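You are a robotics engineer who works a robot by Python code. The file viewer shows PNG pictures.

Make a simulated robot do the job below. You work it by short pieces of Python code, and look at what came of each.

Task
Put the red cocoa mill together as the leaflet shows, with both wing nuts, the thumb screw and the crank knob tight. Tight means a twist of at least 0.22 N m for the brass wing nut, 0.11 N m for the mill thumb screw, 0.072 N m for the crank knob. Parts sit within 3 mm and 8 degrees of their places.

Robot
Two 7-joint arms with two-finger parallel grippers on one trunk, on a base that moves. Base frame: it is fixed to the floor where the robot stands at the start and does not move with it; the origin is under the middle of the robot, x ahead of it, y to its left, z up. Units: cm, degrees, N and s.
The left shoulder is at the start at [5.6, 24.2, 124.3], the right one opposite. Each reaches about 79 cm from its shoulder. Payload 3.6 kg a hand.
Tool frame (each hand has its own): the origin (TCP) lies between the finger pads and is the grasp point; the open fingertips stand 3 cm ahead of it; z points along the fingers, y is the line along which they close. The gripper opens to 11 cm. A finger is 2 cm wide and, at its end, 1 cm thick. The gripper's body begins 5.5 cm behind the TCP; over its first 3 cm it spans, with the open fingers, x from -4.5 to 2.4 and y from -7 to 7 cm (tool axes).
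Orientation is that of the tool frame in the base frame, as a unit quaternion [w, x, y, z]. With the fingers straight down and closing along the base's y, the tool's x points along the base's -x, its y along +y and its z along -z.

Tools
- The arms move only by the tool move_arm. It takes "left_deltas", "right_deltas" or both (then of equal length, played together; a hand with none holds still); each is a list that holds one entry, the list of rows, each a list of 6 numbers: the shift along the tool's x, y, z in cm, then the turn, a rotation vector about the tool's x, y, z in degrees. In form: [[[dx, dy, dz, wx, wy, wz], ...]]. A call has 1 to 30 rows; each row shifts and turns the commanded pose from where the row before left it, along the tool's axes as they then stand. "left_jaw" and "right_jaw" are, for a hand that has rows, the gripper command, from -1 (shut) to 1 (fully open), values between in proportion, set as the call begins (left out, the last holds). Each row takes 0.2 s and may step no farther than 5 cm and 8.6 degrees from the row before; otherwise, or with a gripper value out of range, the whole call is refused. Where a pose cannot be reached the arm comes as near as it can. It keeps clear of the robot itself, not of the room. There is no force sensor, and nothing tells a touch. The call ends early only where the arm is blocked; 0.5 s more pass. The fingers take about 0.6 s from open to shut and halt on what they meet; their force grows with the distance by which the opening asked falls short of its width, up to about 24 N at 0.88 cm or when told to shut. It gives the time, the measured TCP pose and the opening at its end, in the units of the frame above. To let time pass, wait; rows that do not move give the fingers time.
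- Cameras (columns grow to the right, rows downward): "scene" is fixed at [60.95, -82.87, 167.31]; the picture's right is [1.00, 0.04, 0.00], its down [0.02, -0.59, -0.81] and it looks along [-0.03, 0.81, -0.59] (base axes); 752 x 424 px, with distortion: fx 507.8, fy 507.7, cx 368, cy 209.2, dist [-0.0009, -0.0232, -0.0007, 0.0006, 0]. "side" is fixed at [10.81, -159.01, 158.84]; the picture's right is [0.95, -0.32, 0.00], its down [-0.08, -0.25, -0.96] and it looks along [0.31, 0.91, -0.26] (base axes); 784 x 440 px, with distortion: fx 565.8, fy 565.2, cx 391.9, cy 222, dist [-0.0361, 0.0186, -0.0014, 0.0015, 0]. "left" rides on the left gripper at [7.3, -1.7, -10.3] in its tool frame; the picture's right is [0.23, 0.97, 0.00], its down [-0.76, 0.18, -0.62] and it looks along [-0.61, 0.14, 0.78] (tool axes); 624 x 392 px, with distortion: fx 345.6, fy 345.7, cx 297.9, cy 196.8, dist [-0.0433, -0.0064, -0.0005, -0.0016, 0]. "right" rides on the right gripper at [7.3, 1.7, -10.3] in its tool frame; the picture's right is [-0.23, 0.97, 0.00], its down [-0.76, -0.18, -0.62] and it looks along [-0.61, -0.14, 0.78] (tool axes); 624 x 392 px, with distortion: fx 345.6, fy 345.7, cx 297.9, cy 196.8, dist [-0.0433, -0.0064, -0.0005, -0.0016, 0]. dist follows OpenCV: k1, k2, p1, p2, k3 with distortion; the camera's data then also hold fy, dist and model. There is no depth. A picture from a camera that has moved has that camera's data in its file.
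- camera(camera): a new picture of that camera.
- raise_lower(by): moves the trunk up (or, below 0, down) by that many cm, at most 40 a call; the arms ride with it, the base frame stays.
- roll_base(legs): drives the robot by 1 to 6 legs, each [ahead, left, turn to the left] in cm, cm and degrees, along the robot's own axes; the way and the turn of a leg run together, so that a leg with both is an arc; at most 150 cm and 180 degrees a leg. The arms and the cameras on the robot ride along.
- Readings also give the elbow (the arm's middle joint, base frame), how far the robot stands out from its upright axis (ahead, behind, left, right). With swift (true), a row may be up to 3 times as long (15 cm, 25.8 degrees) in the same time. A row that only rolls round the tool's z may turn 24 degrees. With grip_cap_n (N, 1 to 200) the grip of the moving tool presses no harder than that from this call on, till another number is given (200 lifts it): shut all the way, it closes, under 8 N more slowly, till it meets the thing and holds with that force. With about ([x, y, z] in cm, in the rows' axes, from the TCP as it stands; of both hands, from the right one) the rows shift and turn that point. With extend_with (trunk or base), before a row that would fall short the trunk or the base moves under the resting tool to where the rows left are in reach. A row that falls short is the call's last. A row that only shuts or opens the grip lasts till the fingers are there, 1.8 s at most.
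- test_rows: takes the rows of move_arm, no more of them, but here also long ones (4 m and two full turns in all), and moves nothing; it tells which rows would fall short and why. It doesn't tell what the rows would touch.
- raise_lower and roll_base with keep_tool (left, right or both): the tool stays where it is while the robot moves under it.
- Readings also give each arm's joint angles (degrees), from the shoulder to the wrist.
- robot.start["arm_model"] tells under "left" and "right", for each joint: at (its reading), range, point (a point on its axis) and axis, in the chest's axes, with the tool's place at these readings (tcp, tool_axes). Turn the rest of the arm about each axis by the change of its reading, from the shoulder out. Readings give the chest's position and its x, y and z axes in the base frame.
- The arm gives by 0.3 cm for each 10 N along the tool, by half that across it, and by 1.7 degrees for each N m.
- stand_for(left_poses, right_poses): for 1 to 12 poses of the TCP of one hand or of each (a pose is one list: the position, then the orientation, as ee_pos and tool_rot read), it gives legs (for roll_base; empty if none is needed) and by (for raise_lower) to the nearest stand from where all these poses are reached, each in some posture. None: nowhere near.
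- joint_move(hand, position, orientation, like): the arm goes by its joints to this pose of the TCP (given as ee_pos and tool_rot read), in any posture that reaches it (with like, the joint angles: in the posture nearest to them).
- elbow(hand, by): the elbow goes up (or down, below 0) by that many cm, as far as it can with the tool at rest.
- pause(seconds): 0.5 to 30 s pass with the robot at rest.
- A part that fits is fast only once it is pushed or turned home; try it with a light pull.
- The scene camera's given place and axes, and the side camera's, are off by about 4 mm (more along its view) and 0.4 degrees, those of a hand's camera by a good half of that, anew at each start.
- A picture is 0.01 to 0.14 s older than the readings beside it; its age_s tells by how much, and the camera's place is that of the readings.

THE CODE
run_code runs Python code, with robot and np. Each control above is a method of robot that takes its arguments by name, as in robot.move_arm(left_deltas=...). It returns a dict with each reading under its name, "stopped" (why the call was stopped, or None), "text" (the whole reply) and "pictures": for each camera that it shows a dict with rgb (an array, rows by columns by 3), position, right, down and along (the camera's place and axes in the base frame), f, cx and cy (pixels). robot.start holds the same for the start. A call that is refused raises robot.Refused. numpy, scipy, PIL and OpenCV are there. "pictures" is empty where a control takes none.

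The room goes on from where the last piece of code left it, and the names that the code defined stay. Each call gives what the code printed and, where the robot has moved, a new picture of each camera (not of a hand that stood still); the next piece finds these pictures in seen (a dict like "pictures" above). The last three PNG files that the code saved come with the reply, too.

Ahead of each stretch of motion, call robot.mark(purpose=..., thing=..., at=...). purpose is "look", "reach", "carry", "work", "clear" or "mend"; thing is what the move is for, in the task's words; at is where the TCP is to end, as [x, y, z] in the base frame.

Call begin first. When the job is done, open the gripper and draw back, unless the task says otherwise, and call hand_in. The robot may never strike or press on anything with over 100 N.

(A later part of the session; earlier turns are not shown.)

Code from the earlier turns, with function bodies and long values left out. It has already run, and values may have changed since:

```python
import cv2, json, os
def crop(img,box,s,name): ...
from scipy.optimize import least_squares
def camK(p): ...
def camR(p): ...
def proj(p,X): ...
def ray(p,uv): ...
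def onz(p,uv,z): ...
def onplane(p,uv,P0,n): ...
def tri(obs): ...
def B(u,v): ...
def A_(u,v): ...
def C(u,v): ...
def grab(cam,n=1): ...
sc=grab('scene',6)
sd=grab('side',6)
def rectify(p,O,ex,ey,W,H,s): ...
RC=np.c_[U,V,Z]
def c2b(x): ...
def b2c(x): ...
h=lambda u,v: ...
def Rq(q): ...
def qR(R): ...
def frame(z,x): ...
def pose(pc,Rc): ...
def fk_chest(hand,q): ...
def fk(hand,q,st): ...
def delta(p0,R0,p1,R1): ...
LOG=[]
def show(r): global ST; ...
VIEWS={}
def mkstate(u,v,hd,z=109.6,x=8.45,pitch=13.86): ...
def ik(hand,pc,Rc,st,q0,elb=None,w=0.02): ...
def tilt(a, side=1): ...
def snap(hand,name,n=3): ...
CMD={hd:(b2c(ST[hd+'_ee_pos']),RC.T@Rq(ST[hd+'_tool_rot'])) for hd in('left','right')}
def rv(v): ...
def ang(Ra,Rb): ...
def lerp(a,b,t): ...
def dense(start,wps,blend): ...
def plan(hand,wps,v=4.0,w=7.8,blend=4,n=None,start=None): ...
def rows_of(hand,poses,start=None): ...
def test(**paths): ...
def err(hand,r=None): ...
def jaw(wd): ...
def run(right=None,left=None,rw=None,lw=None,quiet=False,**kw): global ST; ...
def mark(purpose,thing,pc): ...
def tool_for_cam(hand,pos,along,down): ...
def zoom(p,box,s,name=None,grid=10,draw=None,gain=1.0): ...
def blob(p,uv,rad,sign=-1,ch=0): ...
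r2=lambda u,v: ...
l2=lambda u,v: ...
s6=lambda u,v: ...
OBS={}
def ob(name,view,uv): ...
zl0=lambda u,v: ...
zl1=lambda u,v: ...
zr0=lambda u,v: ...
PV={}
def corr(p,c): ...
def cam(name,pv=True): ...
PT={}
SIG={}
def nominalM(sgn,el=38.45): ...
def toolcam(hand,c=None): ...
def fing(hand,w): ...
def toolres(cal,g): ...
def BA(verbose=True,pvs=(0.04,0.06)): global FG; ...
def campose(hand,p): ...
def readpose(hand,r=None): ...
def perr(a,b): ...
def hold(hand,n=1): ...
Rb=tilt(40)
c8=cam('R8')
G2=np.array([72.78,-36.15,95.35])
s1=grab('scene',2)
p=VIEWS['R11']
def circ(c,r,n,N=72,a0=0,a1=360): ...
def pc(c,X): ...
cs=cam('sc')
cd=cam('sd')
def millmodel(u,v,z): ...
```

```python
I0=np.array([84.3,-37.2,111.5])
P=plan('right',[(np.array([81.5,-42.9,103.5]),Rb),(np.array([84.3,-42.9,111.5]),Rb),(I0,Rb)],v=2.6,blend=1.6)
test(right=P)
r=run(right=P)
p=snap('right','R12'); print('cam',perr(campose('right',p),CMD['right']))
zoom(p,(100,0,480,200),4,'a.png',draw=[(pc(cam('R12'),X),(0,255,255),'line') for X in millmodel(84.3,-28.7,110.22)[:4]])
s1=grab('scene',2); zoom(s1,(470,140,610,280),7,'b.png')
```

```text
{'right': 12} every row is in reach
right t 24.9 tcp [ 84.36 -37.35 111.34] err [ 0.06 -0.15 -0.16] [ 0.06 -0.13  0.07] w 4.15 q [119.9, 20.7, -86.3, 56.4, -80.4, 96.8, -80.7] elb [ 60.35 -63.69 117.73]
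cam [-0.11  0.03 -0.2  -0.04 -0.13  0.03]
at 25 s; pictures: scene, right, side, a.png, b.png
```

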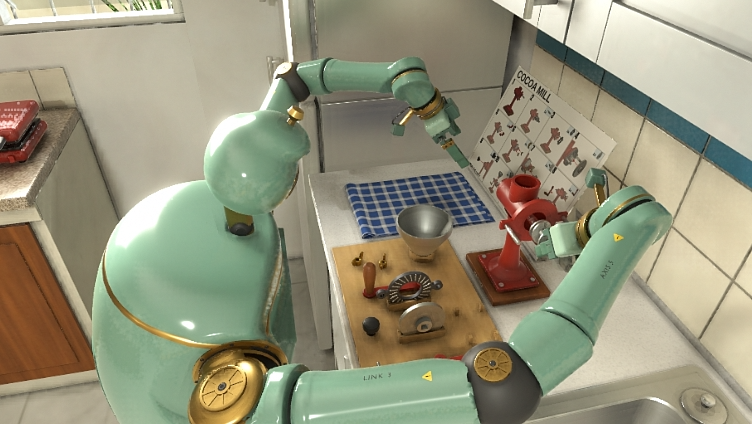

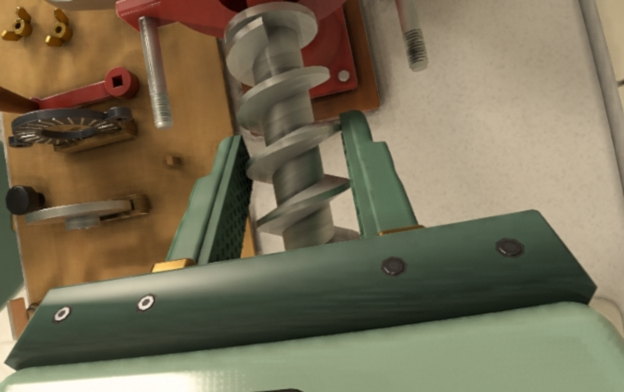

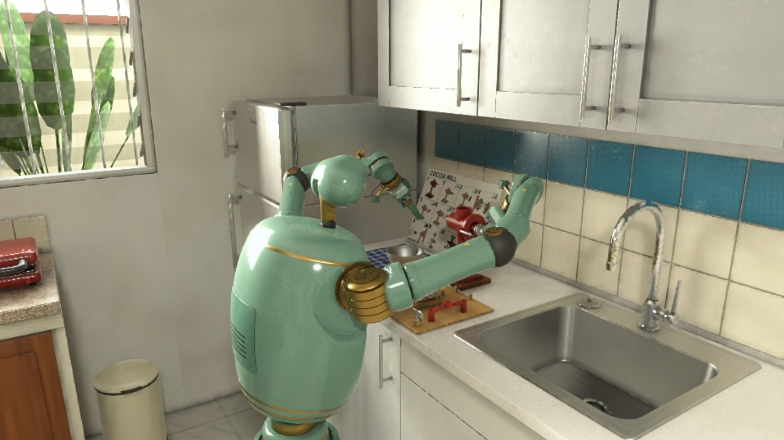

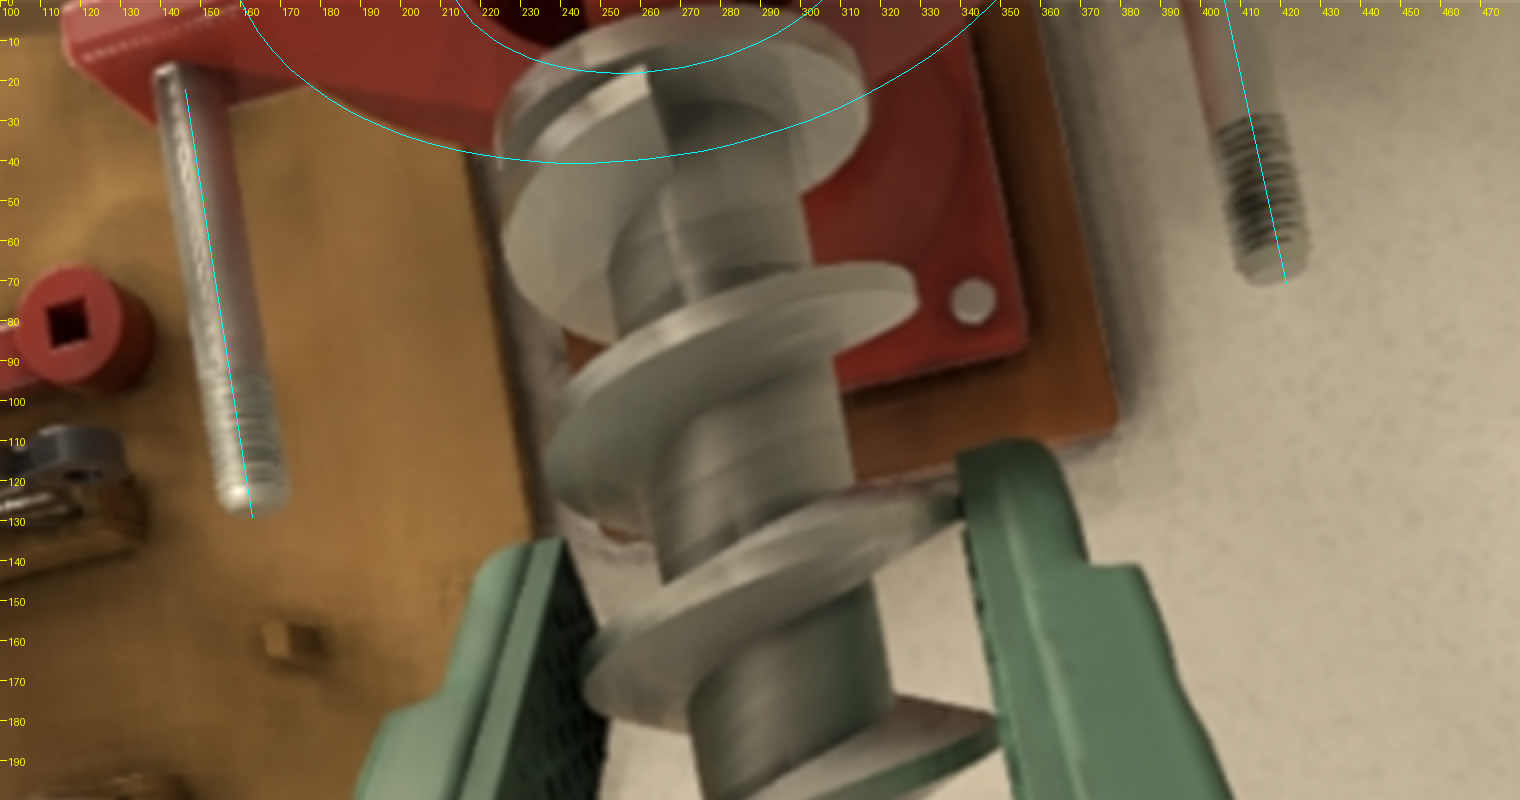

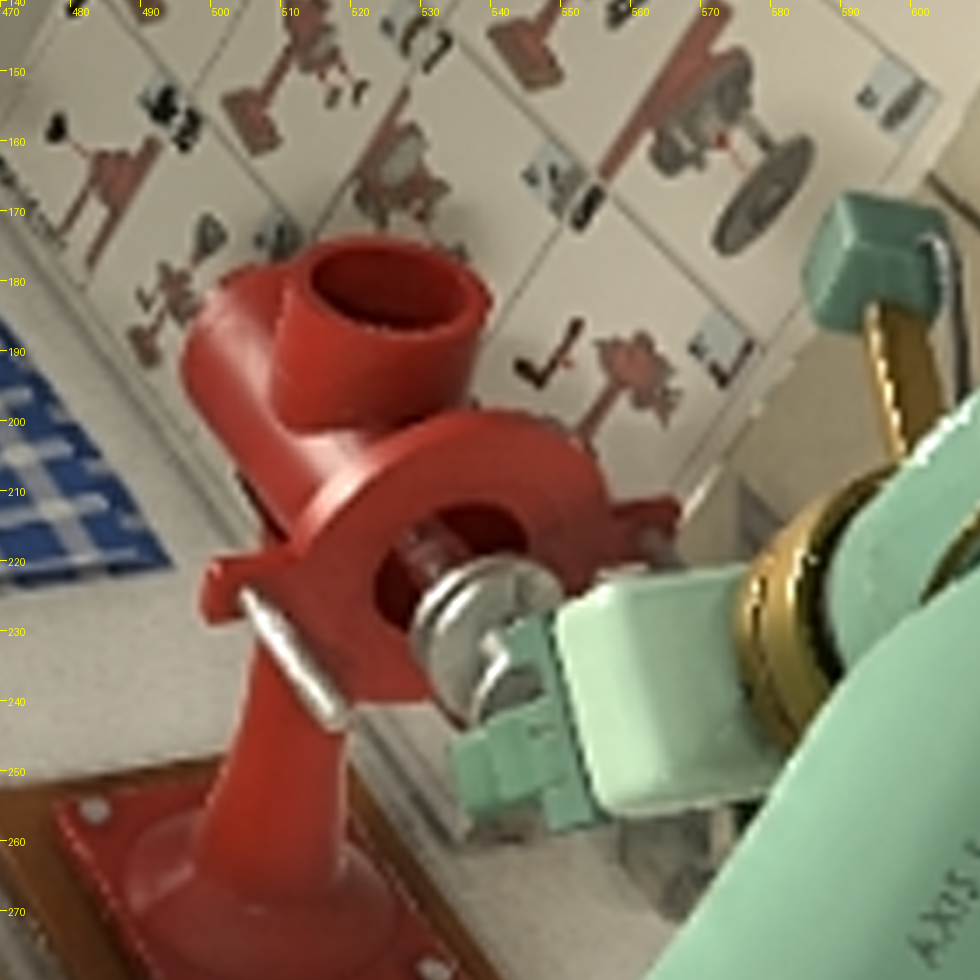

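```python
from scipy.ndimage import map_coordinates, gaussian_filter
def feat(p,mode):
    key='_f'+mode
    if key not in p:
        g=np.asarray(p['rgb'],np.float32)
        if mode=='rgb': F=g
        elif mode=='g': F=g.mean(2,keepdims=True)
        elif mode=='r': F=g[...,:1]
        elif mode=='c': F=np.stack([g[...,0]-g[...,1],g[...,1]-g[...,2]],-1)
        p[key]=F
    return p[key]
def findedges(p,uv,nrm,rng,mode='rgb',pol=0,thr=2.0):
    F=feat(p,mode); t=np.arange(-rng-.75,rng+.76,.25); tg=np.c_[-nrm[:,1],nrm[:,0]]
    prof=0
    for o in(-.7,0,.7):
        Q=uv[:,None]+t[None,:,None]*nrm[:,None]+o*tg[:,None]
        prof=prof+np.stack([map_coordinates(F[...,c],[Q[...,1],Q[...,0]],order=3,mode='nearest') for c in range(F.shape[2])],-1)/3
    d=(prof[:,4:]-prof[:,:-4]); tt=t[2:-2]
    m=np.linalg.norm(d,axis=2)/np.sqrt(F.shape[2])
    if pol: m=m*(np.sign(d.sum(2))==pol)
    i=np.argmax(m[:,1:-1],1)+1; k=np.arange(len(uv)); a,b,c=m[k,i-1],m[k,i],m[k,i+1]
    ok=(b>thr)&(b>=a)&(b>=c)&(uv[:,0]>1)&(uv[:,1]>1)&(uv[:,0]<F.shape[1]-2)&(uv[:,1]<F.shape[0]-2)
    off=tt[i]+.25*np.clip(.5*(a-c)/np.minimum(a-2*b+c,-1e-6),-1,1)
    return uv+off[:,None]*nrm,ok
def cylsil(c,a,b,r,N=12):
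    a=np.array(a,float);b=np.array(b,float); C=b2c(c['position']); d=(b-a)/np.linalg.norm(b-a); w=C-a; w-=d*(w@d); D=np.linalg.norm(w); w/=D; n=np.cross(d,w)
    return [np.linspace(a,b,N)+r*(w*r/D+s*n*np.sqrt(1-(r/D)**2)) for s in(1,-1)]
def edgefit(model,x0,prior=None,rngs=(3,2,1.5,1.2),sig=.4,verbose=True):
    # model(x)-> list of (view dict with rgb & camera, 3D pts in counter frame, opts)
    x=np.array(x0,float); x0=np.array(x0,float); prior=np.array(prior if prior is not None else np.ones(len(x))*10.)
    for rg in rngs:
        E=[]
        for c,X,o in model(x):
            uv=pc(c,X); tg=np.gradient(uv,axis=0); tg/=np.linalg.norm(tg,axis=1)[:,None]; nr=np.c_[tg[:,1],-tg[:,0]]
            e,ok=findedges(o.get('src',c),uv,nr,rg*o.get('rs',1),o.get('mode','rgb'),o.get('pol',0),o.get('thr',2.)); 
            if 'mask' in o: ok&=o['mask'](uv)
            E.append((e,nr,ok,max(1,np.sqrt(ok.sum()/8))*o.get('sig',sig)))
        def f(x,raw=False):
            R=[((pc(c,X)-e)*nr).sum(1)[ok] for (c,X,o),(e,nr,ok,s_) in zip(model(x),E)]
            if raw: return R
            return np.r_[np.concatenate([r/np.sqrt(np.sqrt(1+(r/.5)**2))/e[3] for r,e in zip(R,E)]),(x-x0)/prior]
        s=least_squares(f,x); x=s.x
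    sg=np.sqrt(np.diag(np.linalg.inv(s.jac.T@s.jac)))
    if verbose: print('fit',x.round(3).tolist(),'\n +-',sg.round(3).tolist(),'\n res',[(len(r),round(float(np.median(r)),2),round(float(np.std(r)),2)) if len(r) else None for r in f(x,True)])
    global LASTE; LASTE=[(c,X,e[0][e[2]]) for (c,X,o),e in zip(model(x),E)]
    return x
def drawfit(c): 
    L=[]
    for c_,X,e in LASTE:
        if c_['rgb'] is c['rgb']: L+=[(pc(c_,X),(0,255,255),'line')]+([(e,(255,255,0),1.0)] if len(e) else [])
    return L
def fixedcam(name,n=3):
    p=grab({'sc':'scene','sd':'side'}[name],n); p['hand']=name; return cam(p)
p=VIEWS['R12']; c12=cam('R12')
for k,rd,sg_,ch in(('crank',9,-1,0),('n1',4.5,-1,0),('n2',4.5,-1,0)): ob(k,'R12',blob(p,pc(c12,PT[k])[0],rd,sg_,ch)); print(k,OBS[k]['R12']-pc(c12,PT[k])[0])
ob('rv3','R12',blob(p,[343,75],9,1,1)); ob('rv1','R11',blob(VIEWS['R11'],[432,-0.5],1,1,1)) if False else None
ob('stud1 tip','R12',[162,128.3]); ob('stud2 tip','R12',[418.3,70.5]); SIG[('stud1 tip','R12')]=.8
BA(['b1','bC','b2','bore','rv1','rv2','rv3','stud1 tip','stud2 tip','crank','n1','n2'],pvs=(.06,.07)); print(PV['R12'])
c12=cam('R12'); cs=cam('sc'); cd=cam('sd'); s12=fixedcam('sc')
def mm(x):
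    u,v,z,yaw,hs,rs,rb,rf=x; ax=np.array([-np.sin(np.radians(yaw)),np.cos(np.radians(yaw)),0]); sx=np.array([ax[1],-ax[0],0]); C=np.array([u,v,z]); L=[]
    for s,t0 in((-1,.6),(1,2.6)):
        for X in cylsil(c12,C+s*hs*sx-t0*ax,C+s*hs*sx-(3.3 if s<0 else 4.5)*ax,rs,20): L.append((c12,X,{'mode':'rgb'}))
    L.append((cs,circ(C,rb,ax,60),{'mode':'r'})); L.append((cd,circ(C,rb,ax,40),{'mode':'r'}))
    L.append((c12,circ(C,rf,ax,20,290,325),{'mode':'c'})); L.append((cs,circ(C,rf,ax,20,210,250),{}))
    return L
xm=edgefit(mm,[84.25,-28.65,110.15,0,5.6,.36,2.15,4.4],prior=[1,1,1,.5,.02,.1,.2,.3])
zoom(c12,(100,0,480,200),4,'a.png',draw=drawfit(c12)); zoom(cs,(490,165,590,250),10,'b.png',draw=drawfit(cs))
```

```text
crank [ 2.63 -0.11]
n1 [ 0.18 -1.01]
n2 [ 0.32 -0.8 ]
right [ 0.19 -0.04 -0.51 -0.35 -0.16  0.3 ] +- [0.02 0.05 0.08 0.1  0.07 0.07]
left [ 0.04  0.22  0.55 -0.07  0.1  -0.04] +- [0.02 0.05 0.07 0.1  0.07 0.06]
sc [-0.04 -0.03  1.06  0.04  0.06  0.25] +- [0.24 0.26 0.23 0.14 0.14 0.15]
sd [ 0.12  0.2  -0.47 -0.18 -0.2   0.22] +- [0.33 0.35 0.51 0.13 0.11 0.19]
FG [ 0.95  0.12  2.98  2.33 -6.52  4.62  2.55] rms 0.6611914944495267
stud1 tip [ 78.66 -33.69 110.3 ] +- [0.09 0.07 0.15] {'sc': 0.2, 'sd': 0.1, 'R12': 0.1}
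stud2 tip [ 89.66 -33.77 110.54] +- [0.08 0.12 0.25] {'sc': 0.7, 'sd': 0.6, 'R12': 0.2}
bore [ 84.24 -28.74 110.36] +- [0.31 0.69 0.46] {'sc': 0.1, 'sd': 0.2}
b1 [ 56.77 -43.87  95.2 ] +- [0.06 0.05 0.09] {'sc': 0.1, 'R2': 0.1, 'sd': 0.1, 'L0': 0.3, 'R0': 0.0, 'R3': 0.1, 'R8': 0.0, 'R6': 0.2}
bC [ 62.41 -43.85  95.99] +- [0.05 0.05 0.09] {'sc': 0.2, 'R2': 0.4, 'L2': 0.3, 'sd': 0.2, 'R0': 0.1, 'R3': 0.4, 'R4': 0.2, 'R8': 0.1, 'R6': 0.2}
b2 [ 67.98 -43.81  95.2 ] +- [0.04 0.05 0.1 ] {'sc': 0.3, 'R2': 0.3, 'L2': 0.2, 'sd': 0.2, 'R0': 0.2, 'R3': 0.3, 'R4': 0.3}
rv1 [ 80.82 -27.5   93.92] +- [0.1  0.08 0.16] {'L2': 0.1, 'sc': 0.2}
rv2 [ 80.79 -18.65  93.98] +- [0.11 0.09 0.17] {'L2': 0.2, 'sc': 0.1, 'R0': 0.4}
n1 [ 54.23 -12.91  92.98] +- [0.07 0.05 0.1 ] {'L2': 0.2, 'sc': 0.4, 'L0': 0.2, 'L1': 0.1, 'R12': 0.2}
n2 [ 59.38 -14.93  92.99] +- [0.07 0.05 0.1 ] {'L2': 0.3, 'sc': 0.2, 'L0': 0.2, 'L1': 0.1, 'R12': 0.0}
crank [ 65.76 -22.5   93.48] +- [0.07 0.05 0.1 ] {'L2': 0.2, 'R2': 0.6, 'L0': 0.1, 'R0': 0.2, 'R12': 0.2}
rv3 [ 87.62 -27.53  94.14] +- [0.06 0.12 0.24] {'sc': 0.5, 'R12': 0.2}
cost 80.09753835546536 dof 157
[-0.02  0.02 -0.01 -0.02 -0.01 -0.02]
fit [84.227, -28.59, 110.125, 0.295, 5.579, 0.375, 2.105, 4.426] 
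 +- [0.011, 0.034, 0.035, 0.222, 0.014, 0.003, 0.034, 0.037] 
 res [(20, 0.17, 0.17), (20, -0.16, 0.14), (19, -0.13, 0.18), (20, 0.19, 0.28), (60, 0.01, 0.41), (40, -0.04, 0.28), (5, -0.2, 0.56), (20, 0.03, 0.33)]
at 25 s; pictures: a.png, b.png
```

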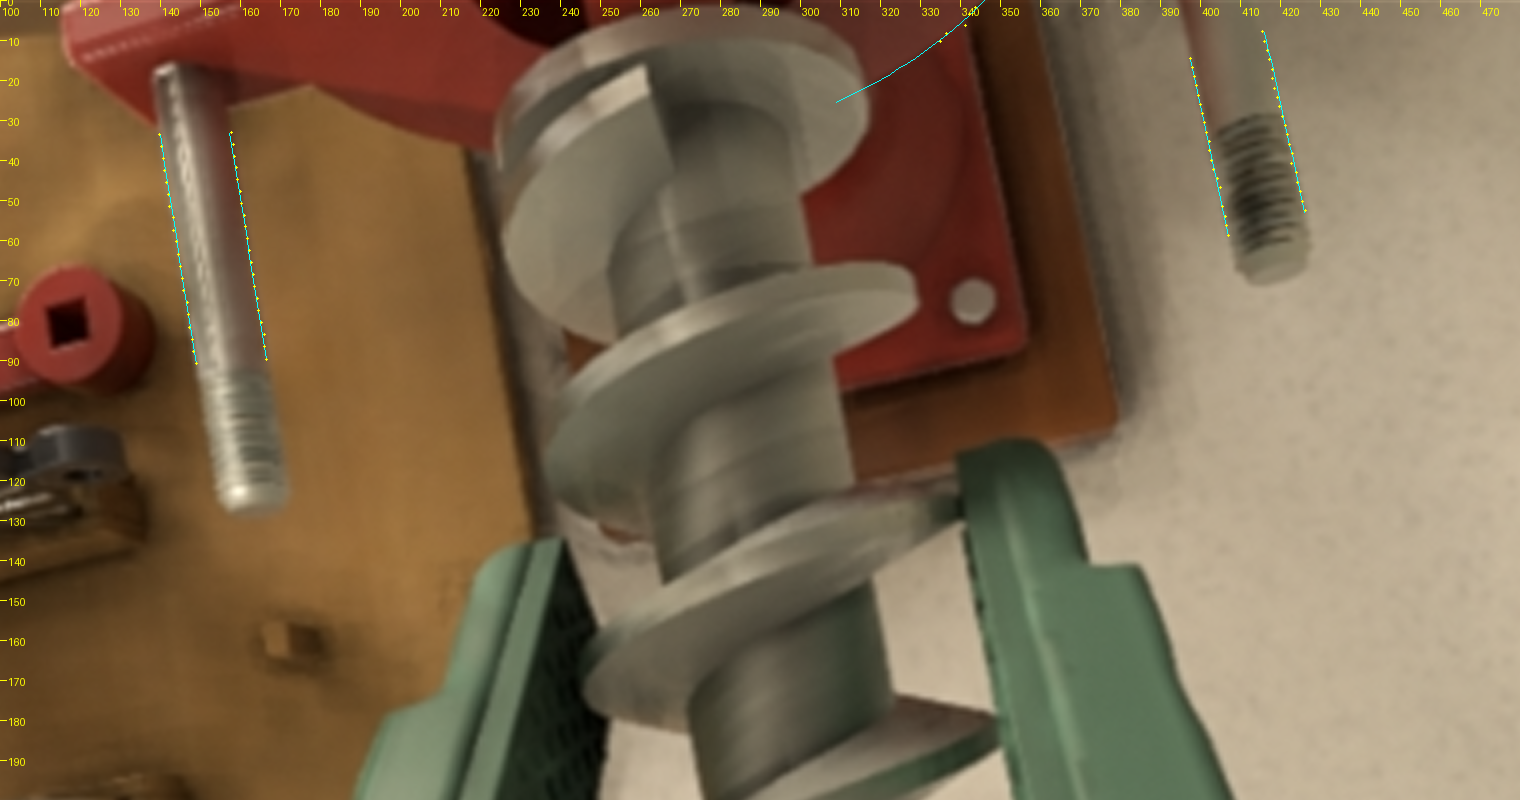

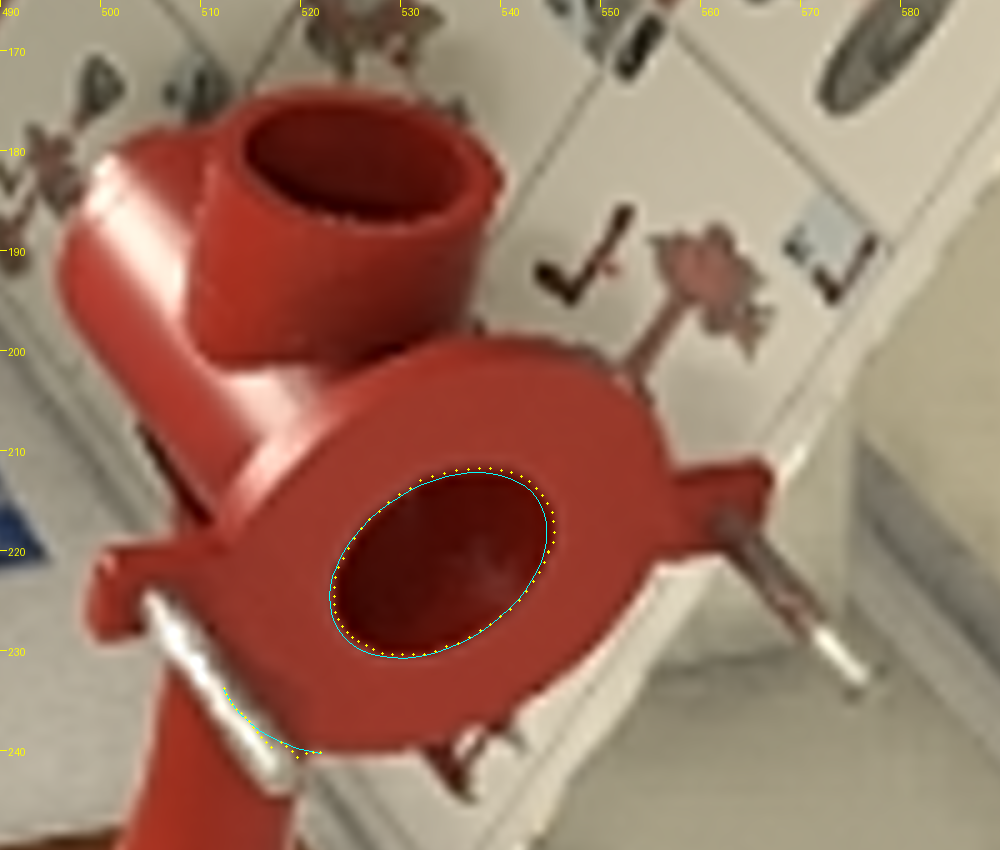

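```python
def am(x):
    u,v,z,yaw,rc,rk,th=x; ax=np.array([-np.sin(np.radians(yaw)),np.cos(np.radians(yaw)),0]); C=np.array([u,v,z]); L=[]
    L.append((c12,circ(C,rc,ax,24,-70,10),{})); L.append((c12,circ(C+th*ax,rc,ax,20,40,85),{})); L.append((c12,circ(C+th*ax,rc,ax,20,115,165),{}))
    a,b=cylsil(c12,C-.6*ax,C-1.7*ax,rk,10); L+=[(c12,a,{}),(c12,b,{})]
    a,b=cylsil(c12,C-3.1*ax,C-4.0*ax,rk,10); L+=[(c12,a,{}),(c12,b,{})]
    a,b=cylsil(c12,C-5.6*ax,C-6.5*ax,rk,10); L+=[(c12,a,{}),(c12,b,{})]
    L.append((s12,circ(C+th*ax,rc,ax,30,70,200),{'mode':'c'}))
    return L
xa=edgefit(am,[84.2,-30.65,110.1,0,2.05,1.1,.45],prior=[1,1,1,2,.1,.2,.2],rngs=(4,3,2,1.5))
zoom(c12,(180,0,400,220),4.5,'a.png',draw=drawfit(c12)); zoom(s12,(500,190,580,260),12,'b.png',draw=drawfit(s12))
```

```text
fit [84.188, -30.912, 110.252, 0.191, 1.965, 1.074, 0.335] 
 +- [0.01, 0.037, 0.068, 0.071, 0.013, 0.006, 0.018] 
 res [(24, -0.07, 0.27), (20, 0.01, 0.15), (20, 0.19, 0.24), (6, -0.08, 0.43), (8, -0.12, 0.09), (7, 0.12, 0.52), (9, -0.15, 0.14), (8, -0.01, 0.29), (7, 0.22, 0.34), (30, 0.01, 0.24)]
at 25 s; pictures: a.png, b.png
```

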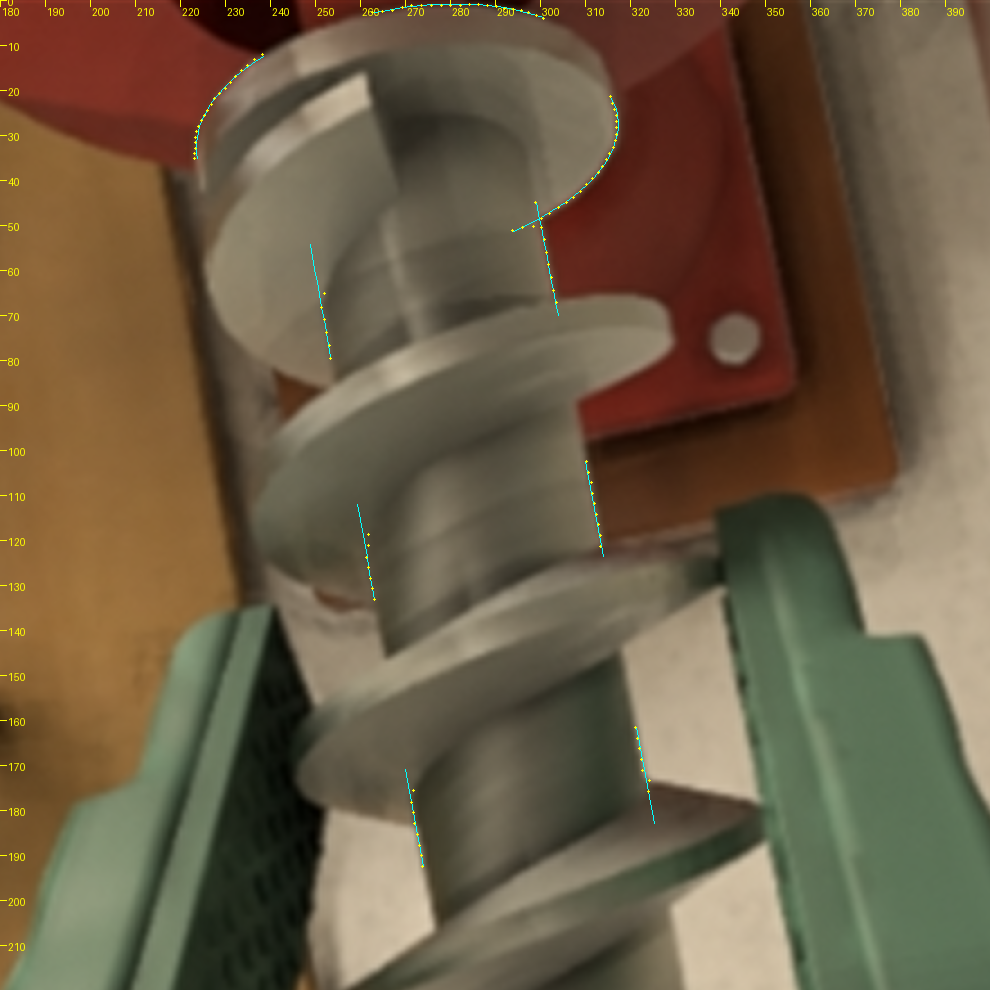

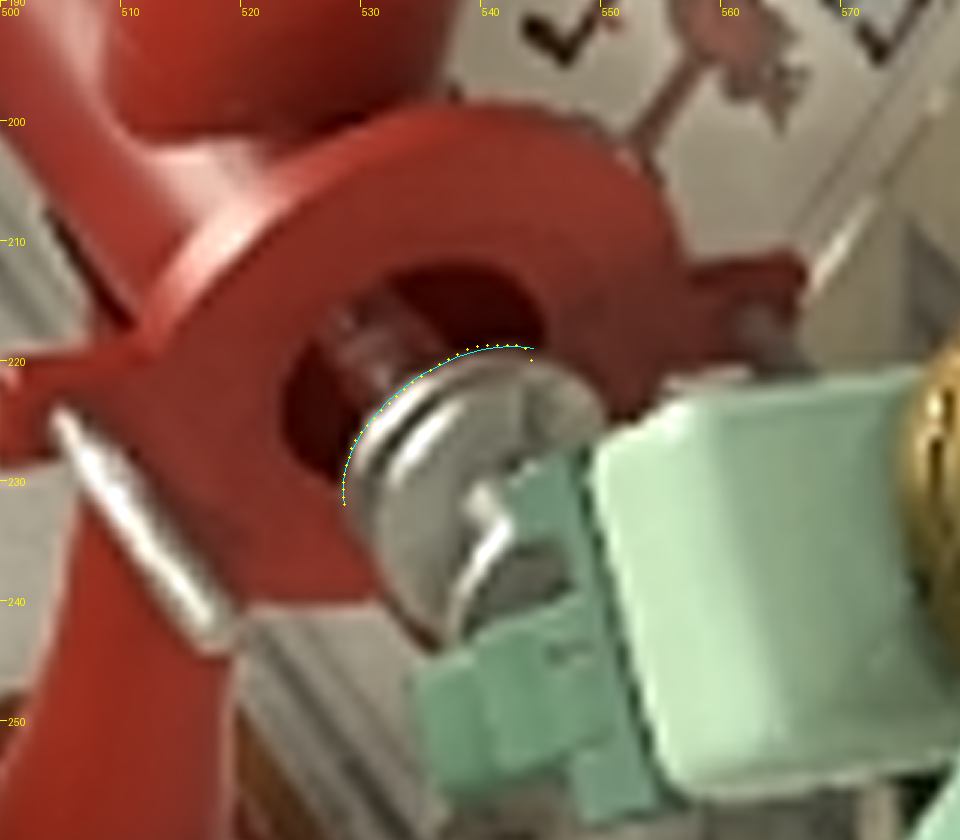

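```python
REF={'sc':grab('scene',3)}
def shift_of(a,b,box):
    x0,y0,x1,y1=box; A=np.asarray(a['rgb'],np.float32)[y0:y1,x0:x1]; Bb=np.asarray(b['rgb'],np.float32)[y0:y1,x0:x1]
    fa=lambda I:(I[...,0]-I[...,1])/(I.sum(2)+30)
    w=np.eye(2,3,dtype=np.float32)
    try: cc,w=cv2.findTransformECC(fa(A),fa(Bb),w,cv2.MOTION_TRANSLATION,(3,50,1e-5),None,3)
    except Exception as e: return None
    return w[:,2].round(2),round(cc,3)
def millshift():
    s_=grab('scene',1); return shift_of(sc,s_,(492,168,530,205))
I1=np.array([84.34,-34.4,111.48])
r=run(right=plan('right',[(I1,Rb)],v=.7)); print(millshift())
p=snap('right','R13'); print('cam',perr(campose('right',p),CMD['right']))
zoom(p,(100,0,480,220),4,'a.png')
```

```text
right t 26.8 tcp [ 84.5  -34.49 111.41] err [ 0.16 -0.09 -0.07] [-0.12 -0.08 -0.01] w 4.15 q [119.9, 16.7, -86.0, 54.1, -80.6, 95.6, -78.8] elb [ 60.75 -61.89 117.64]
(array([ 0.11, -0.03], dtype=float32), 0.989)
cam [ 0.01 -0.09 -0.05  0.01 -0.07  0.01]
at 27 s; pictures: scene, right, side, a.png
```

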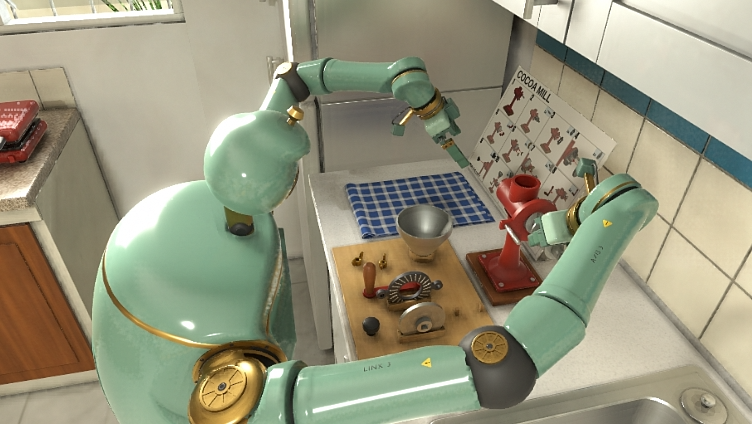

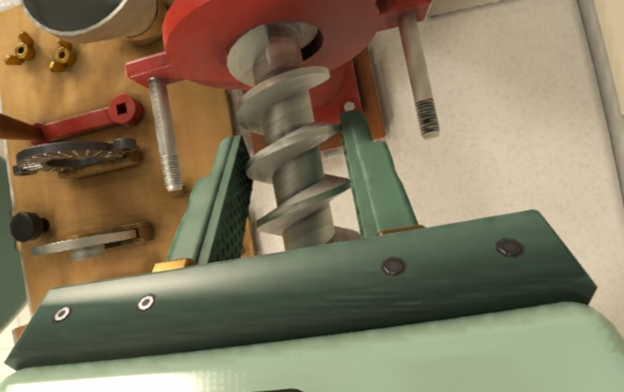

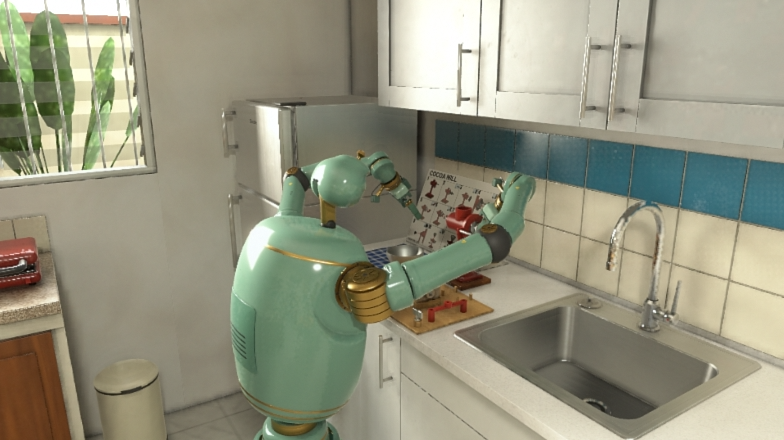

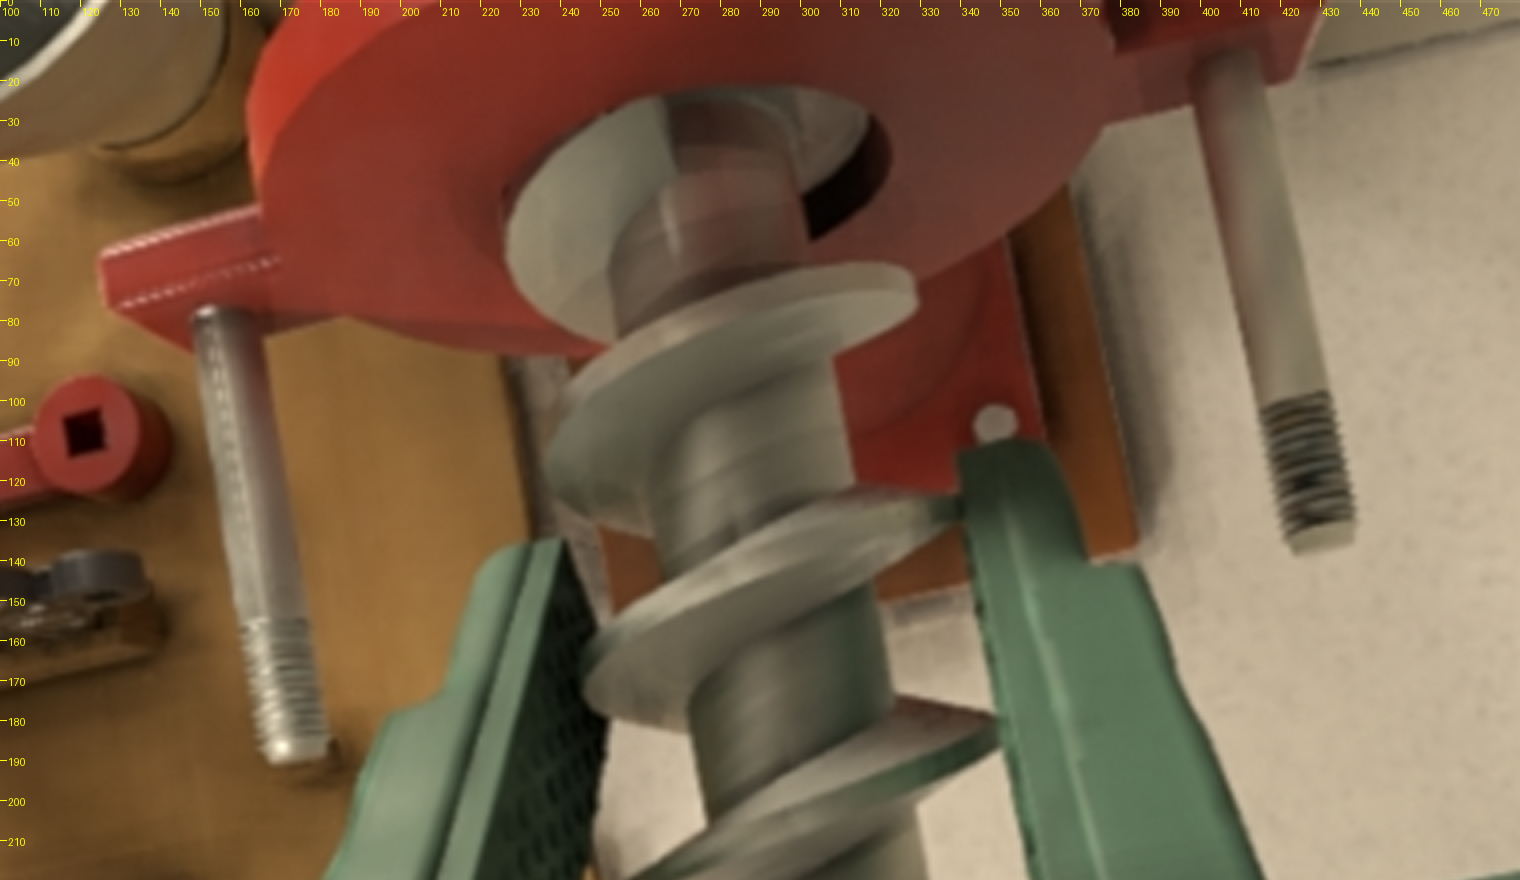

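```python
I2=np.array([84.32,-31.45,111.48])
r=run(right=plan('right',[(I2,Rb)],v=.9)); print(millshift())
p=snap('right','R14'); zoom(p,(100,0,480,260),4,'a.png')
```

```text
right t 28.3 tcp [ 84.3  -31.54 111.46] err [-0.02 -0.09 -0.02] [-0.12 -0.08 -0.01] w 4.15 q [119.9, 12.6, -85.7, 51.5, -80.7, 94.3, -77.0] elb [ 61.18 -59.42 118.07]
(array([ 0.1 , -0.01], dtype=float32), 0.989)
at 28 s; pictures: scene, right, side, a.png
```

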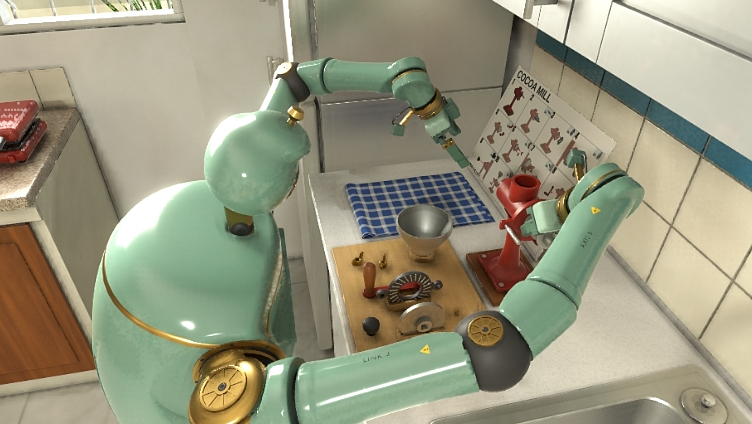

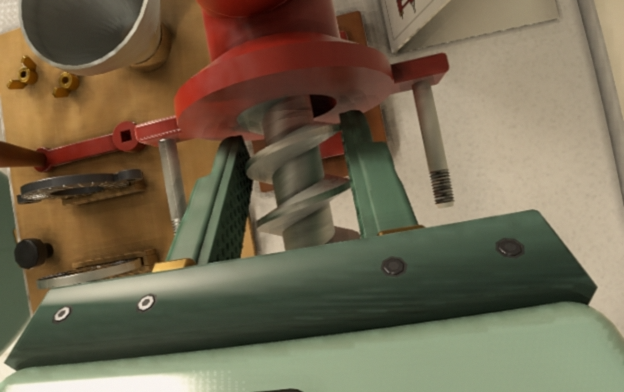

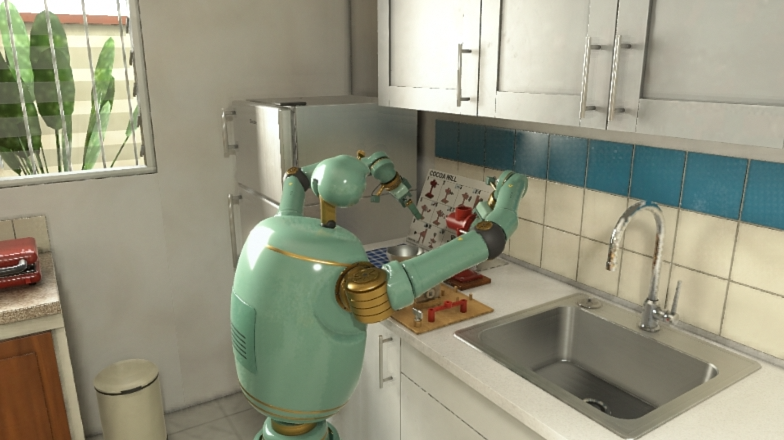

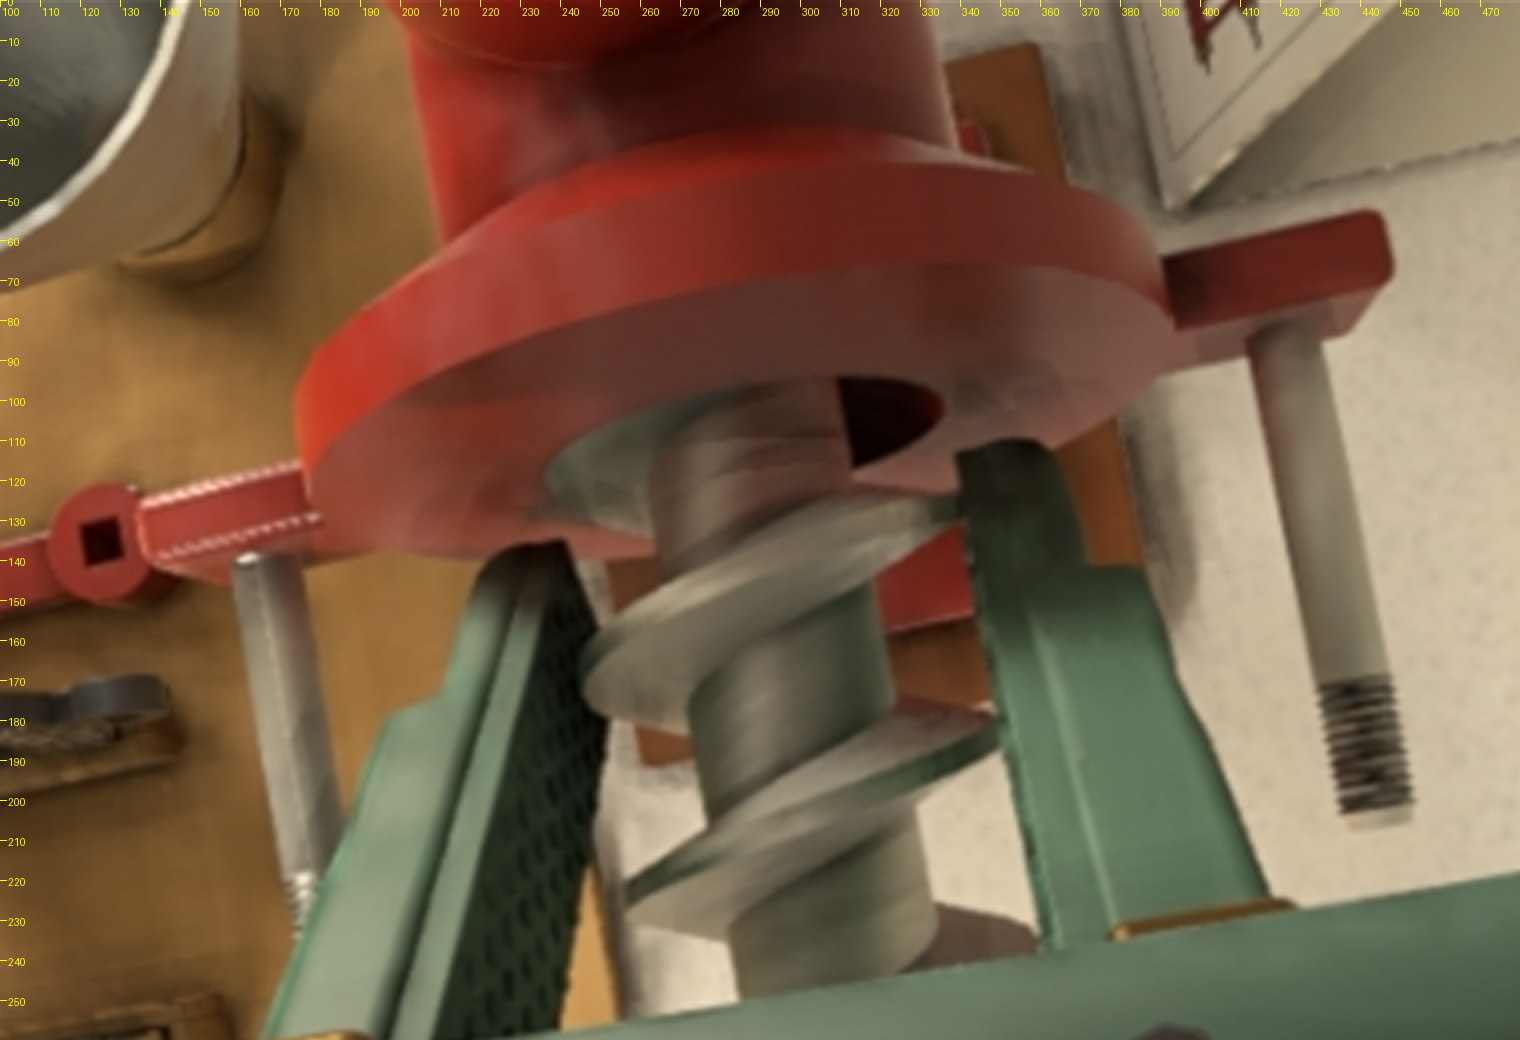

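```python
I3=np.array([84.34,-38.35,111.4])
mark('reach','auger',I3)
r=run(right=hold('right',2)+plan('right',[(I3,Rb)],v=2.5),rw=5.1); print(millshift())
p=snap('right','R15'); zoom(p,(100,0,480,260),4,'a.png')
```

```text
right t 30.5 tcp [ 84.24 -38.54 111.3 ] err [-0.1  -0.19 -0.1 ] [ 0.21 -0.09 -0.09] w 5.17 q [119.8, 22.3, -86.1, 57.2, -80.7, 97.4, -81.5] elb [ 60.2  -64.6  117.33]
(array([ 0.11, -0.01], dtype=float32), 0.989)
at 30 s; pictures: scene, right, side, a.png
```

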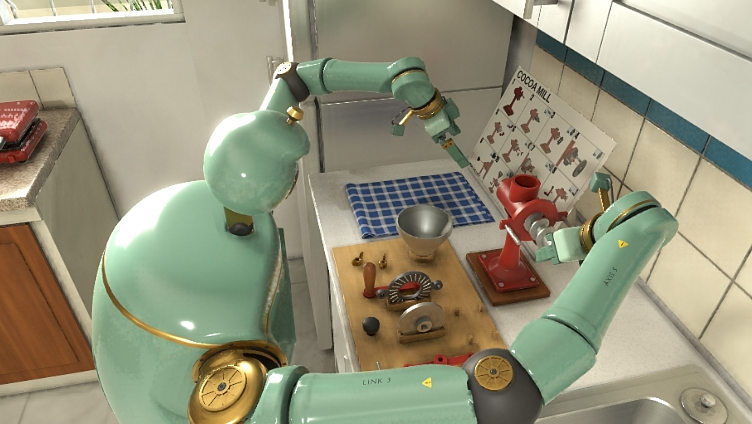

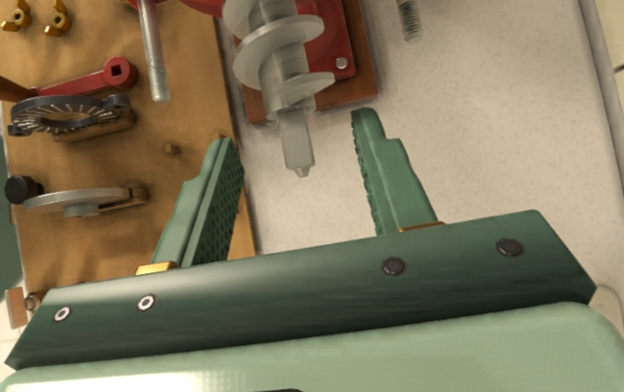

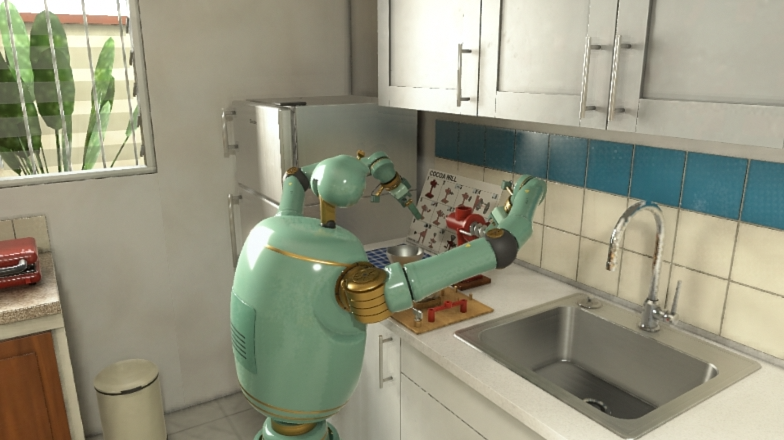

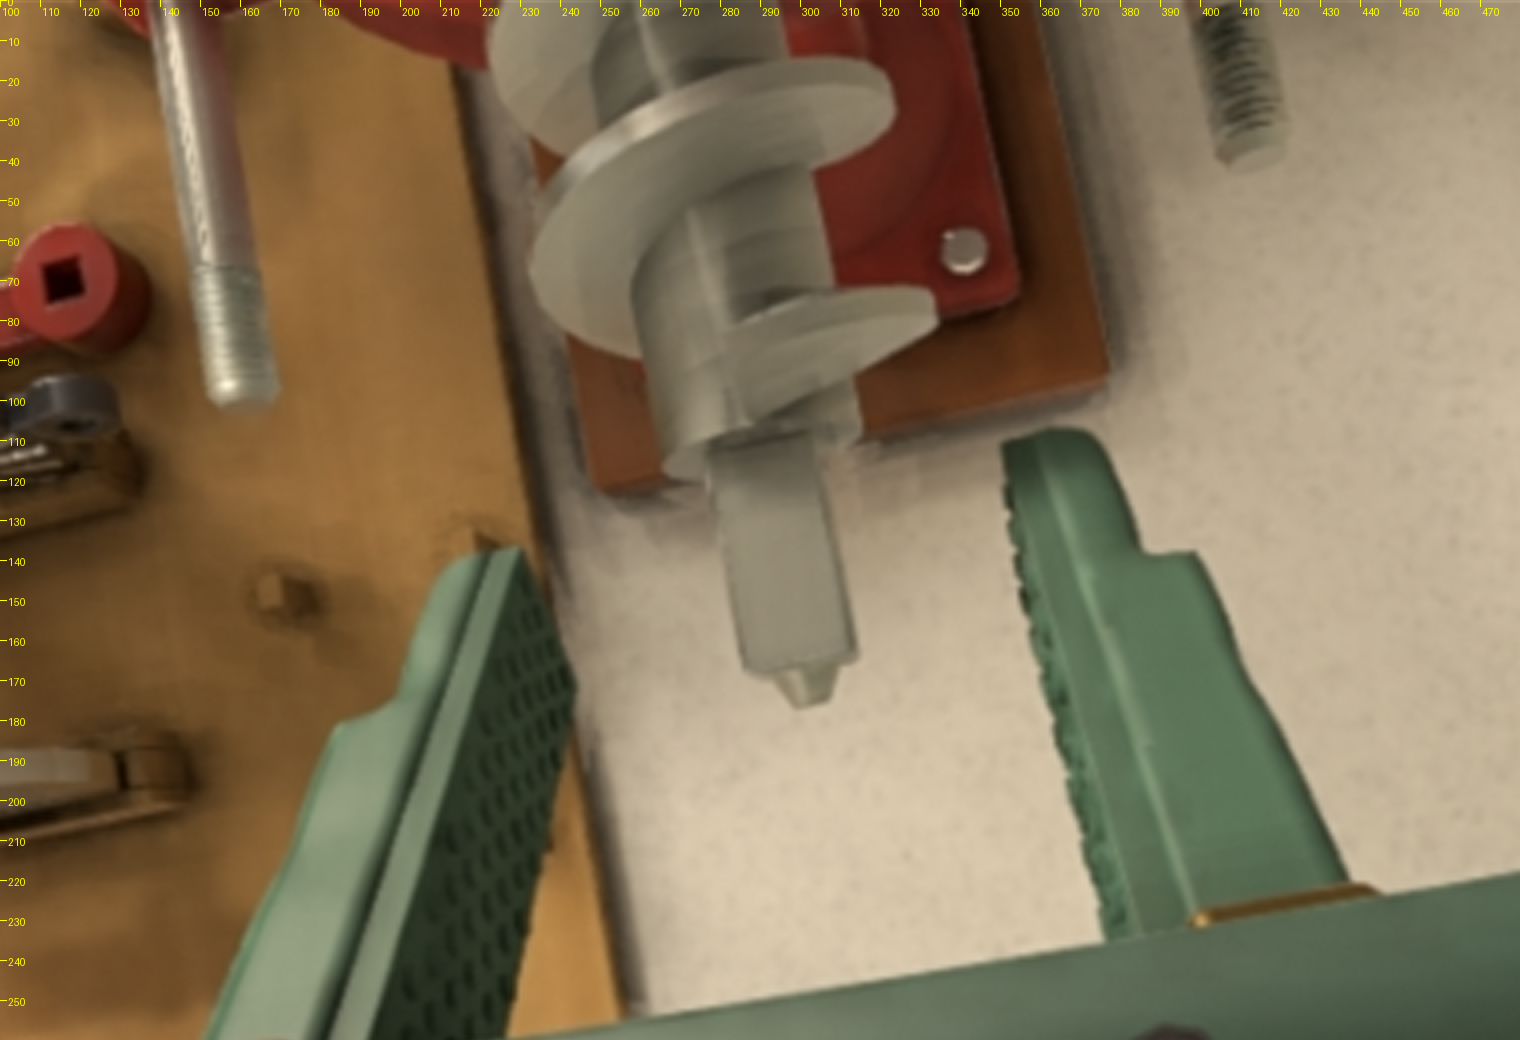

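```python
c15=cam('R15')
for uv in [(285.7,167),(311.5,163.5),(277.5,112),(303,108)]: print(b2c(onz(c15,np.array(uv),110.65)))
r=run(right=hold('right'),rw=0)
mark('work','auger',[84.32,-32.4,111.45])
I4=np.array([84.32,-33.2,111.45])
r=run(right=plan('right',[(I4,Rb)],v=.9)); print(millshift())
p=snap('right','R16'); print('cam',perr(campose('right',p),CMD['right'])); zoom(p,(100,0,480,260),4,'a.png')
```

```text
[ 84.03 -37.83 110.65]
[ 85.09 -37.9  110.65]
[ 84.1  -35.54 110.65]
[ 85.16 -35.61 110.65]
right t 31.0 tcp [ 84.23 -38.52 111.33] err [-0.11 -0.17 -0.07] [ 0.22 -0.04 -0.24] w 1.2 q [119.8, 22.3, -86.1, 57.2, -80.7, 97.5, -81.3] elb [ 59.89 -64.48 117.3 ]
right t 32.8 tcp [ 84.28 -33.38 111.69] err [-0.04 -0.18  0.24] [-0.15 -0.33 -0.27] w 1.17 q [120.0, 15.4, -85.6, 53.7, -81.2, 95.0, -77.4] elb [ 60.75 -61.16 118.01]
(array([0.09, 0.  ], dtype=float32), 0.989)
cam [-0.02 -0.06  0.15 -0.23 -0.17 -0.34]
at 33 s; pictures: scene, right, side, a.png
```

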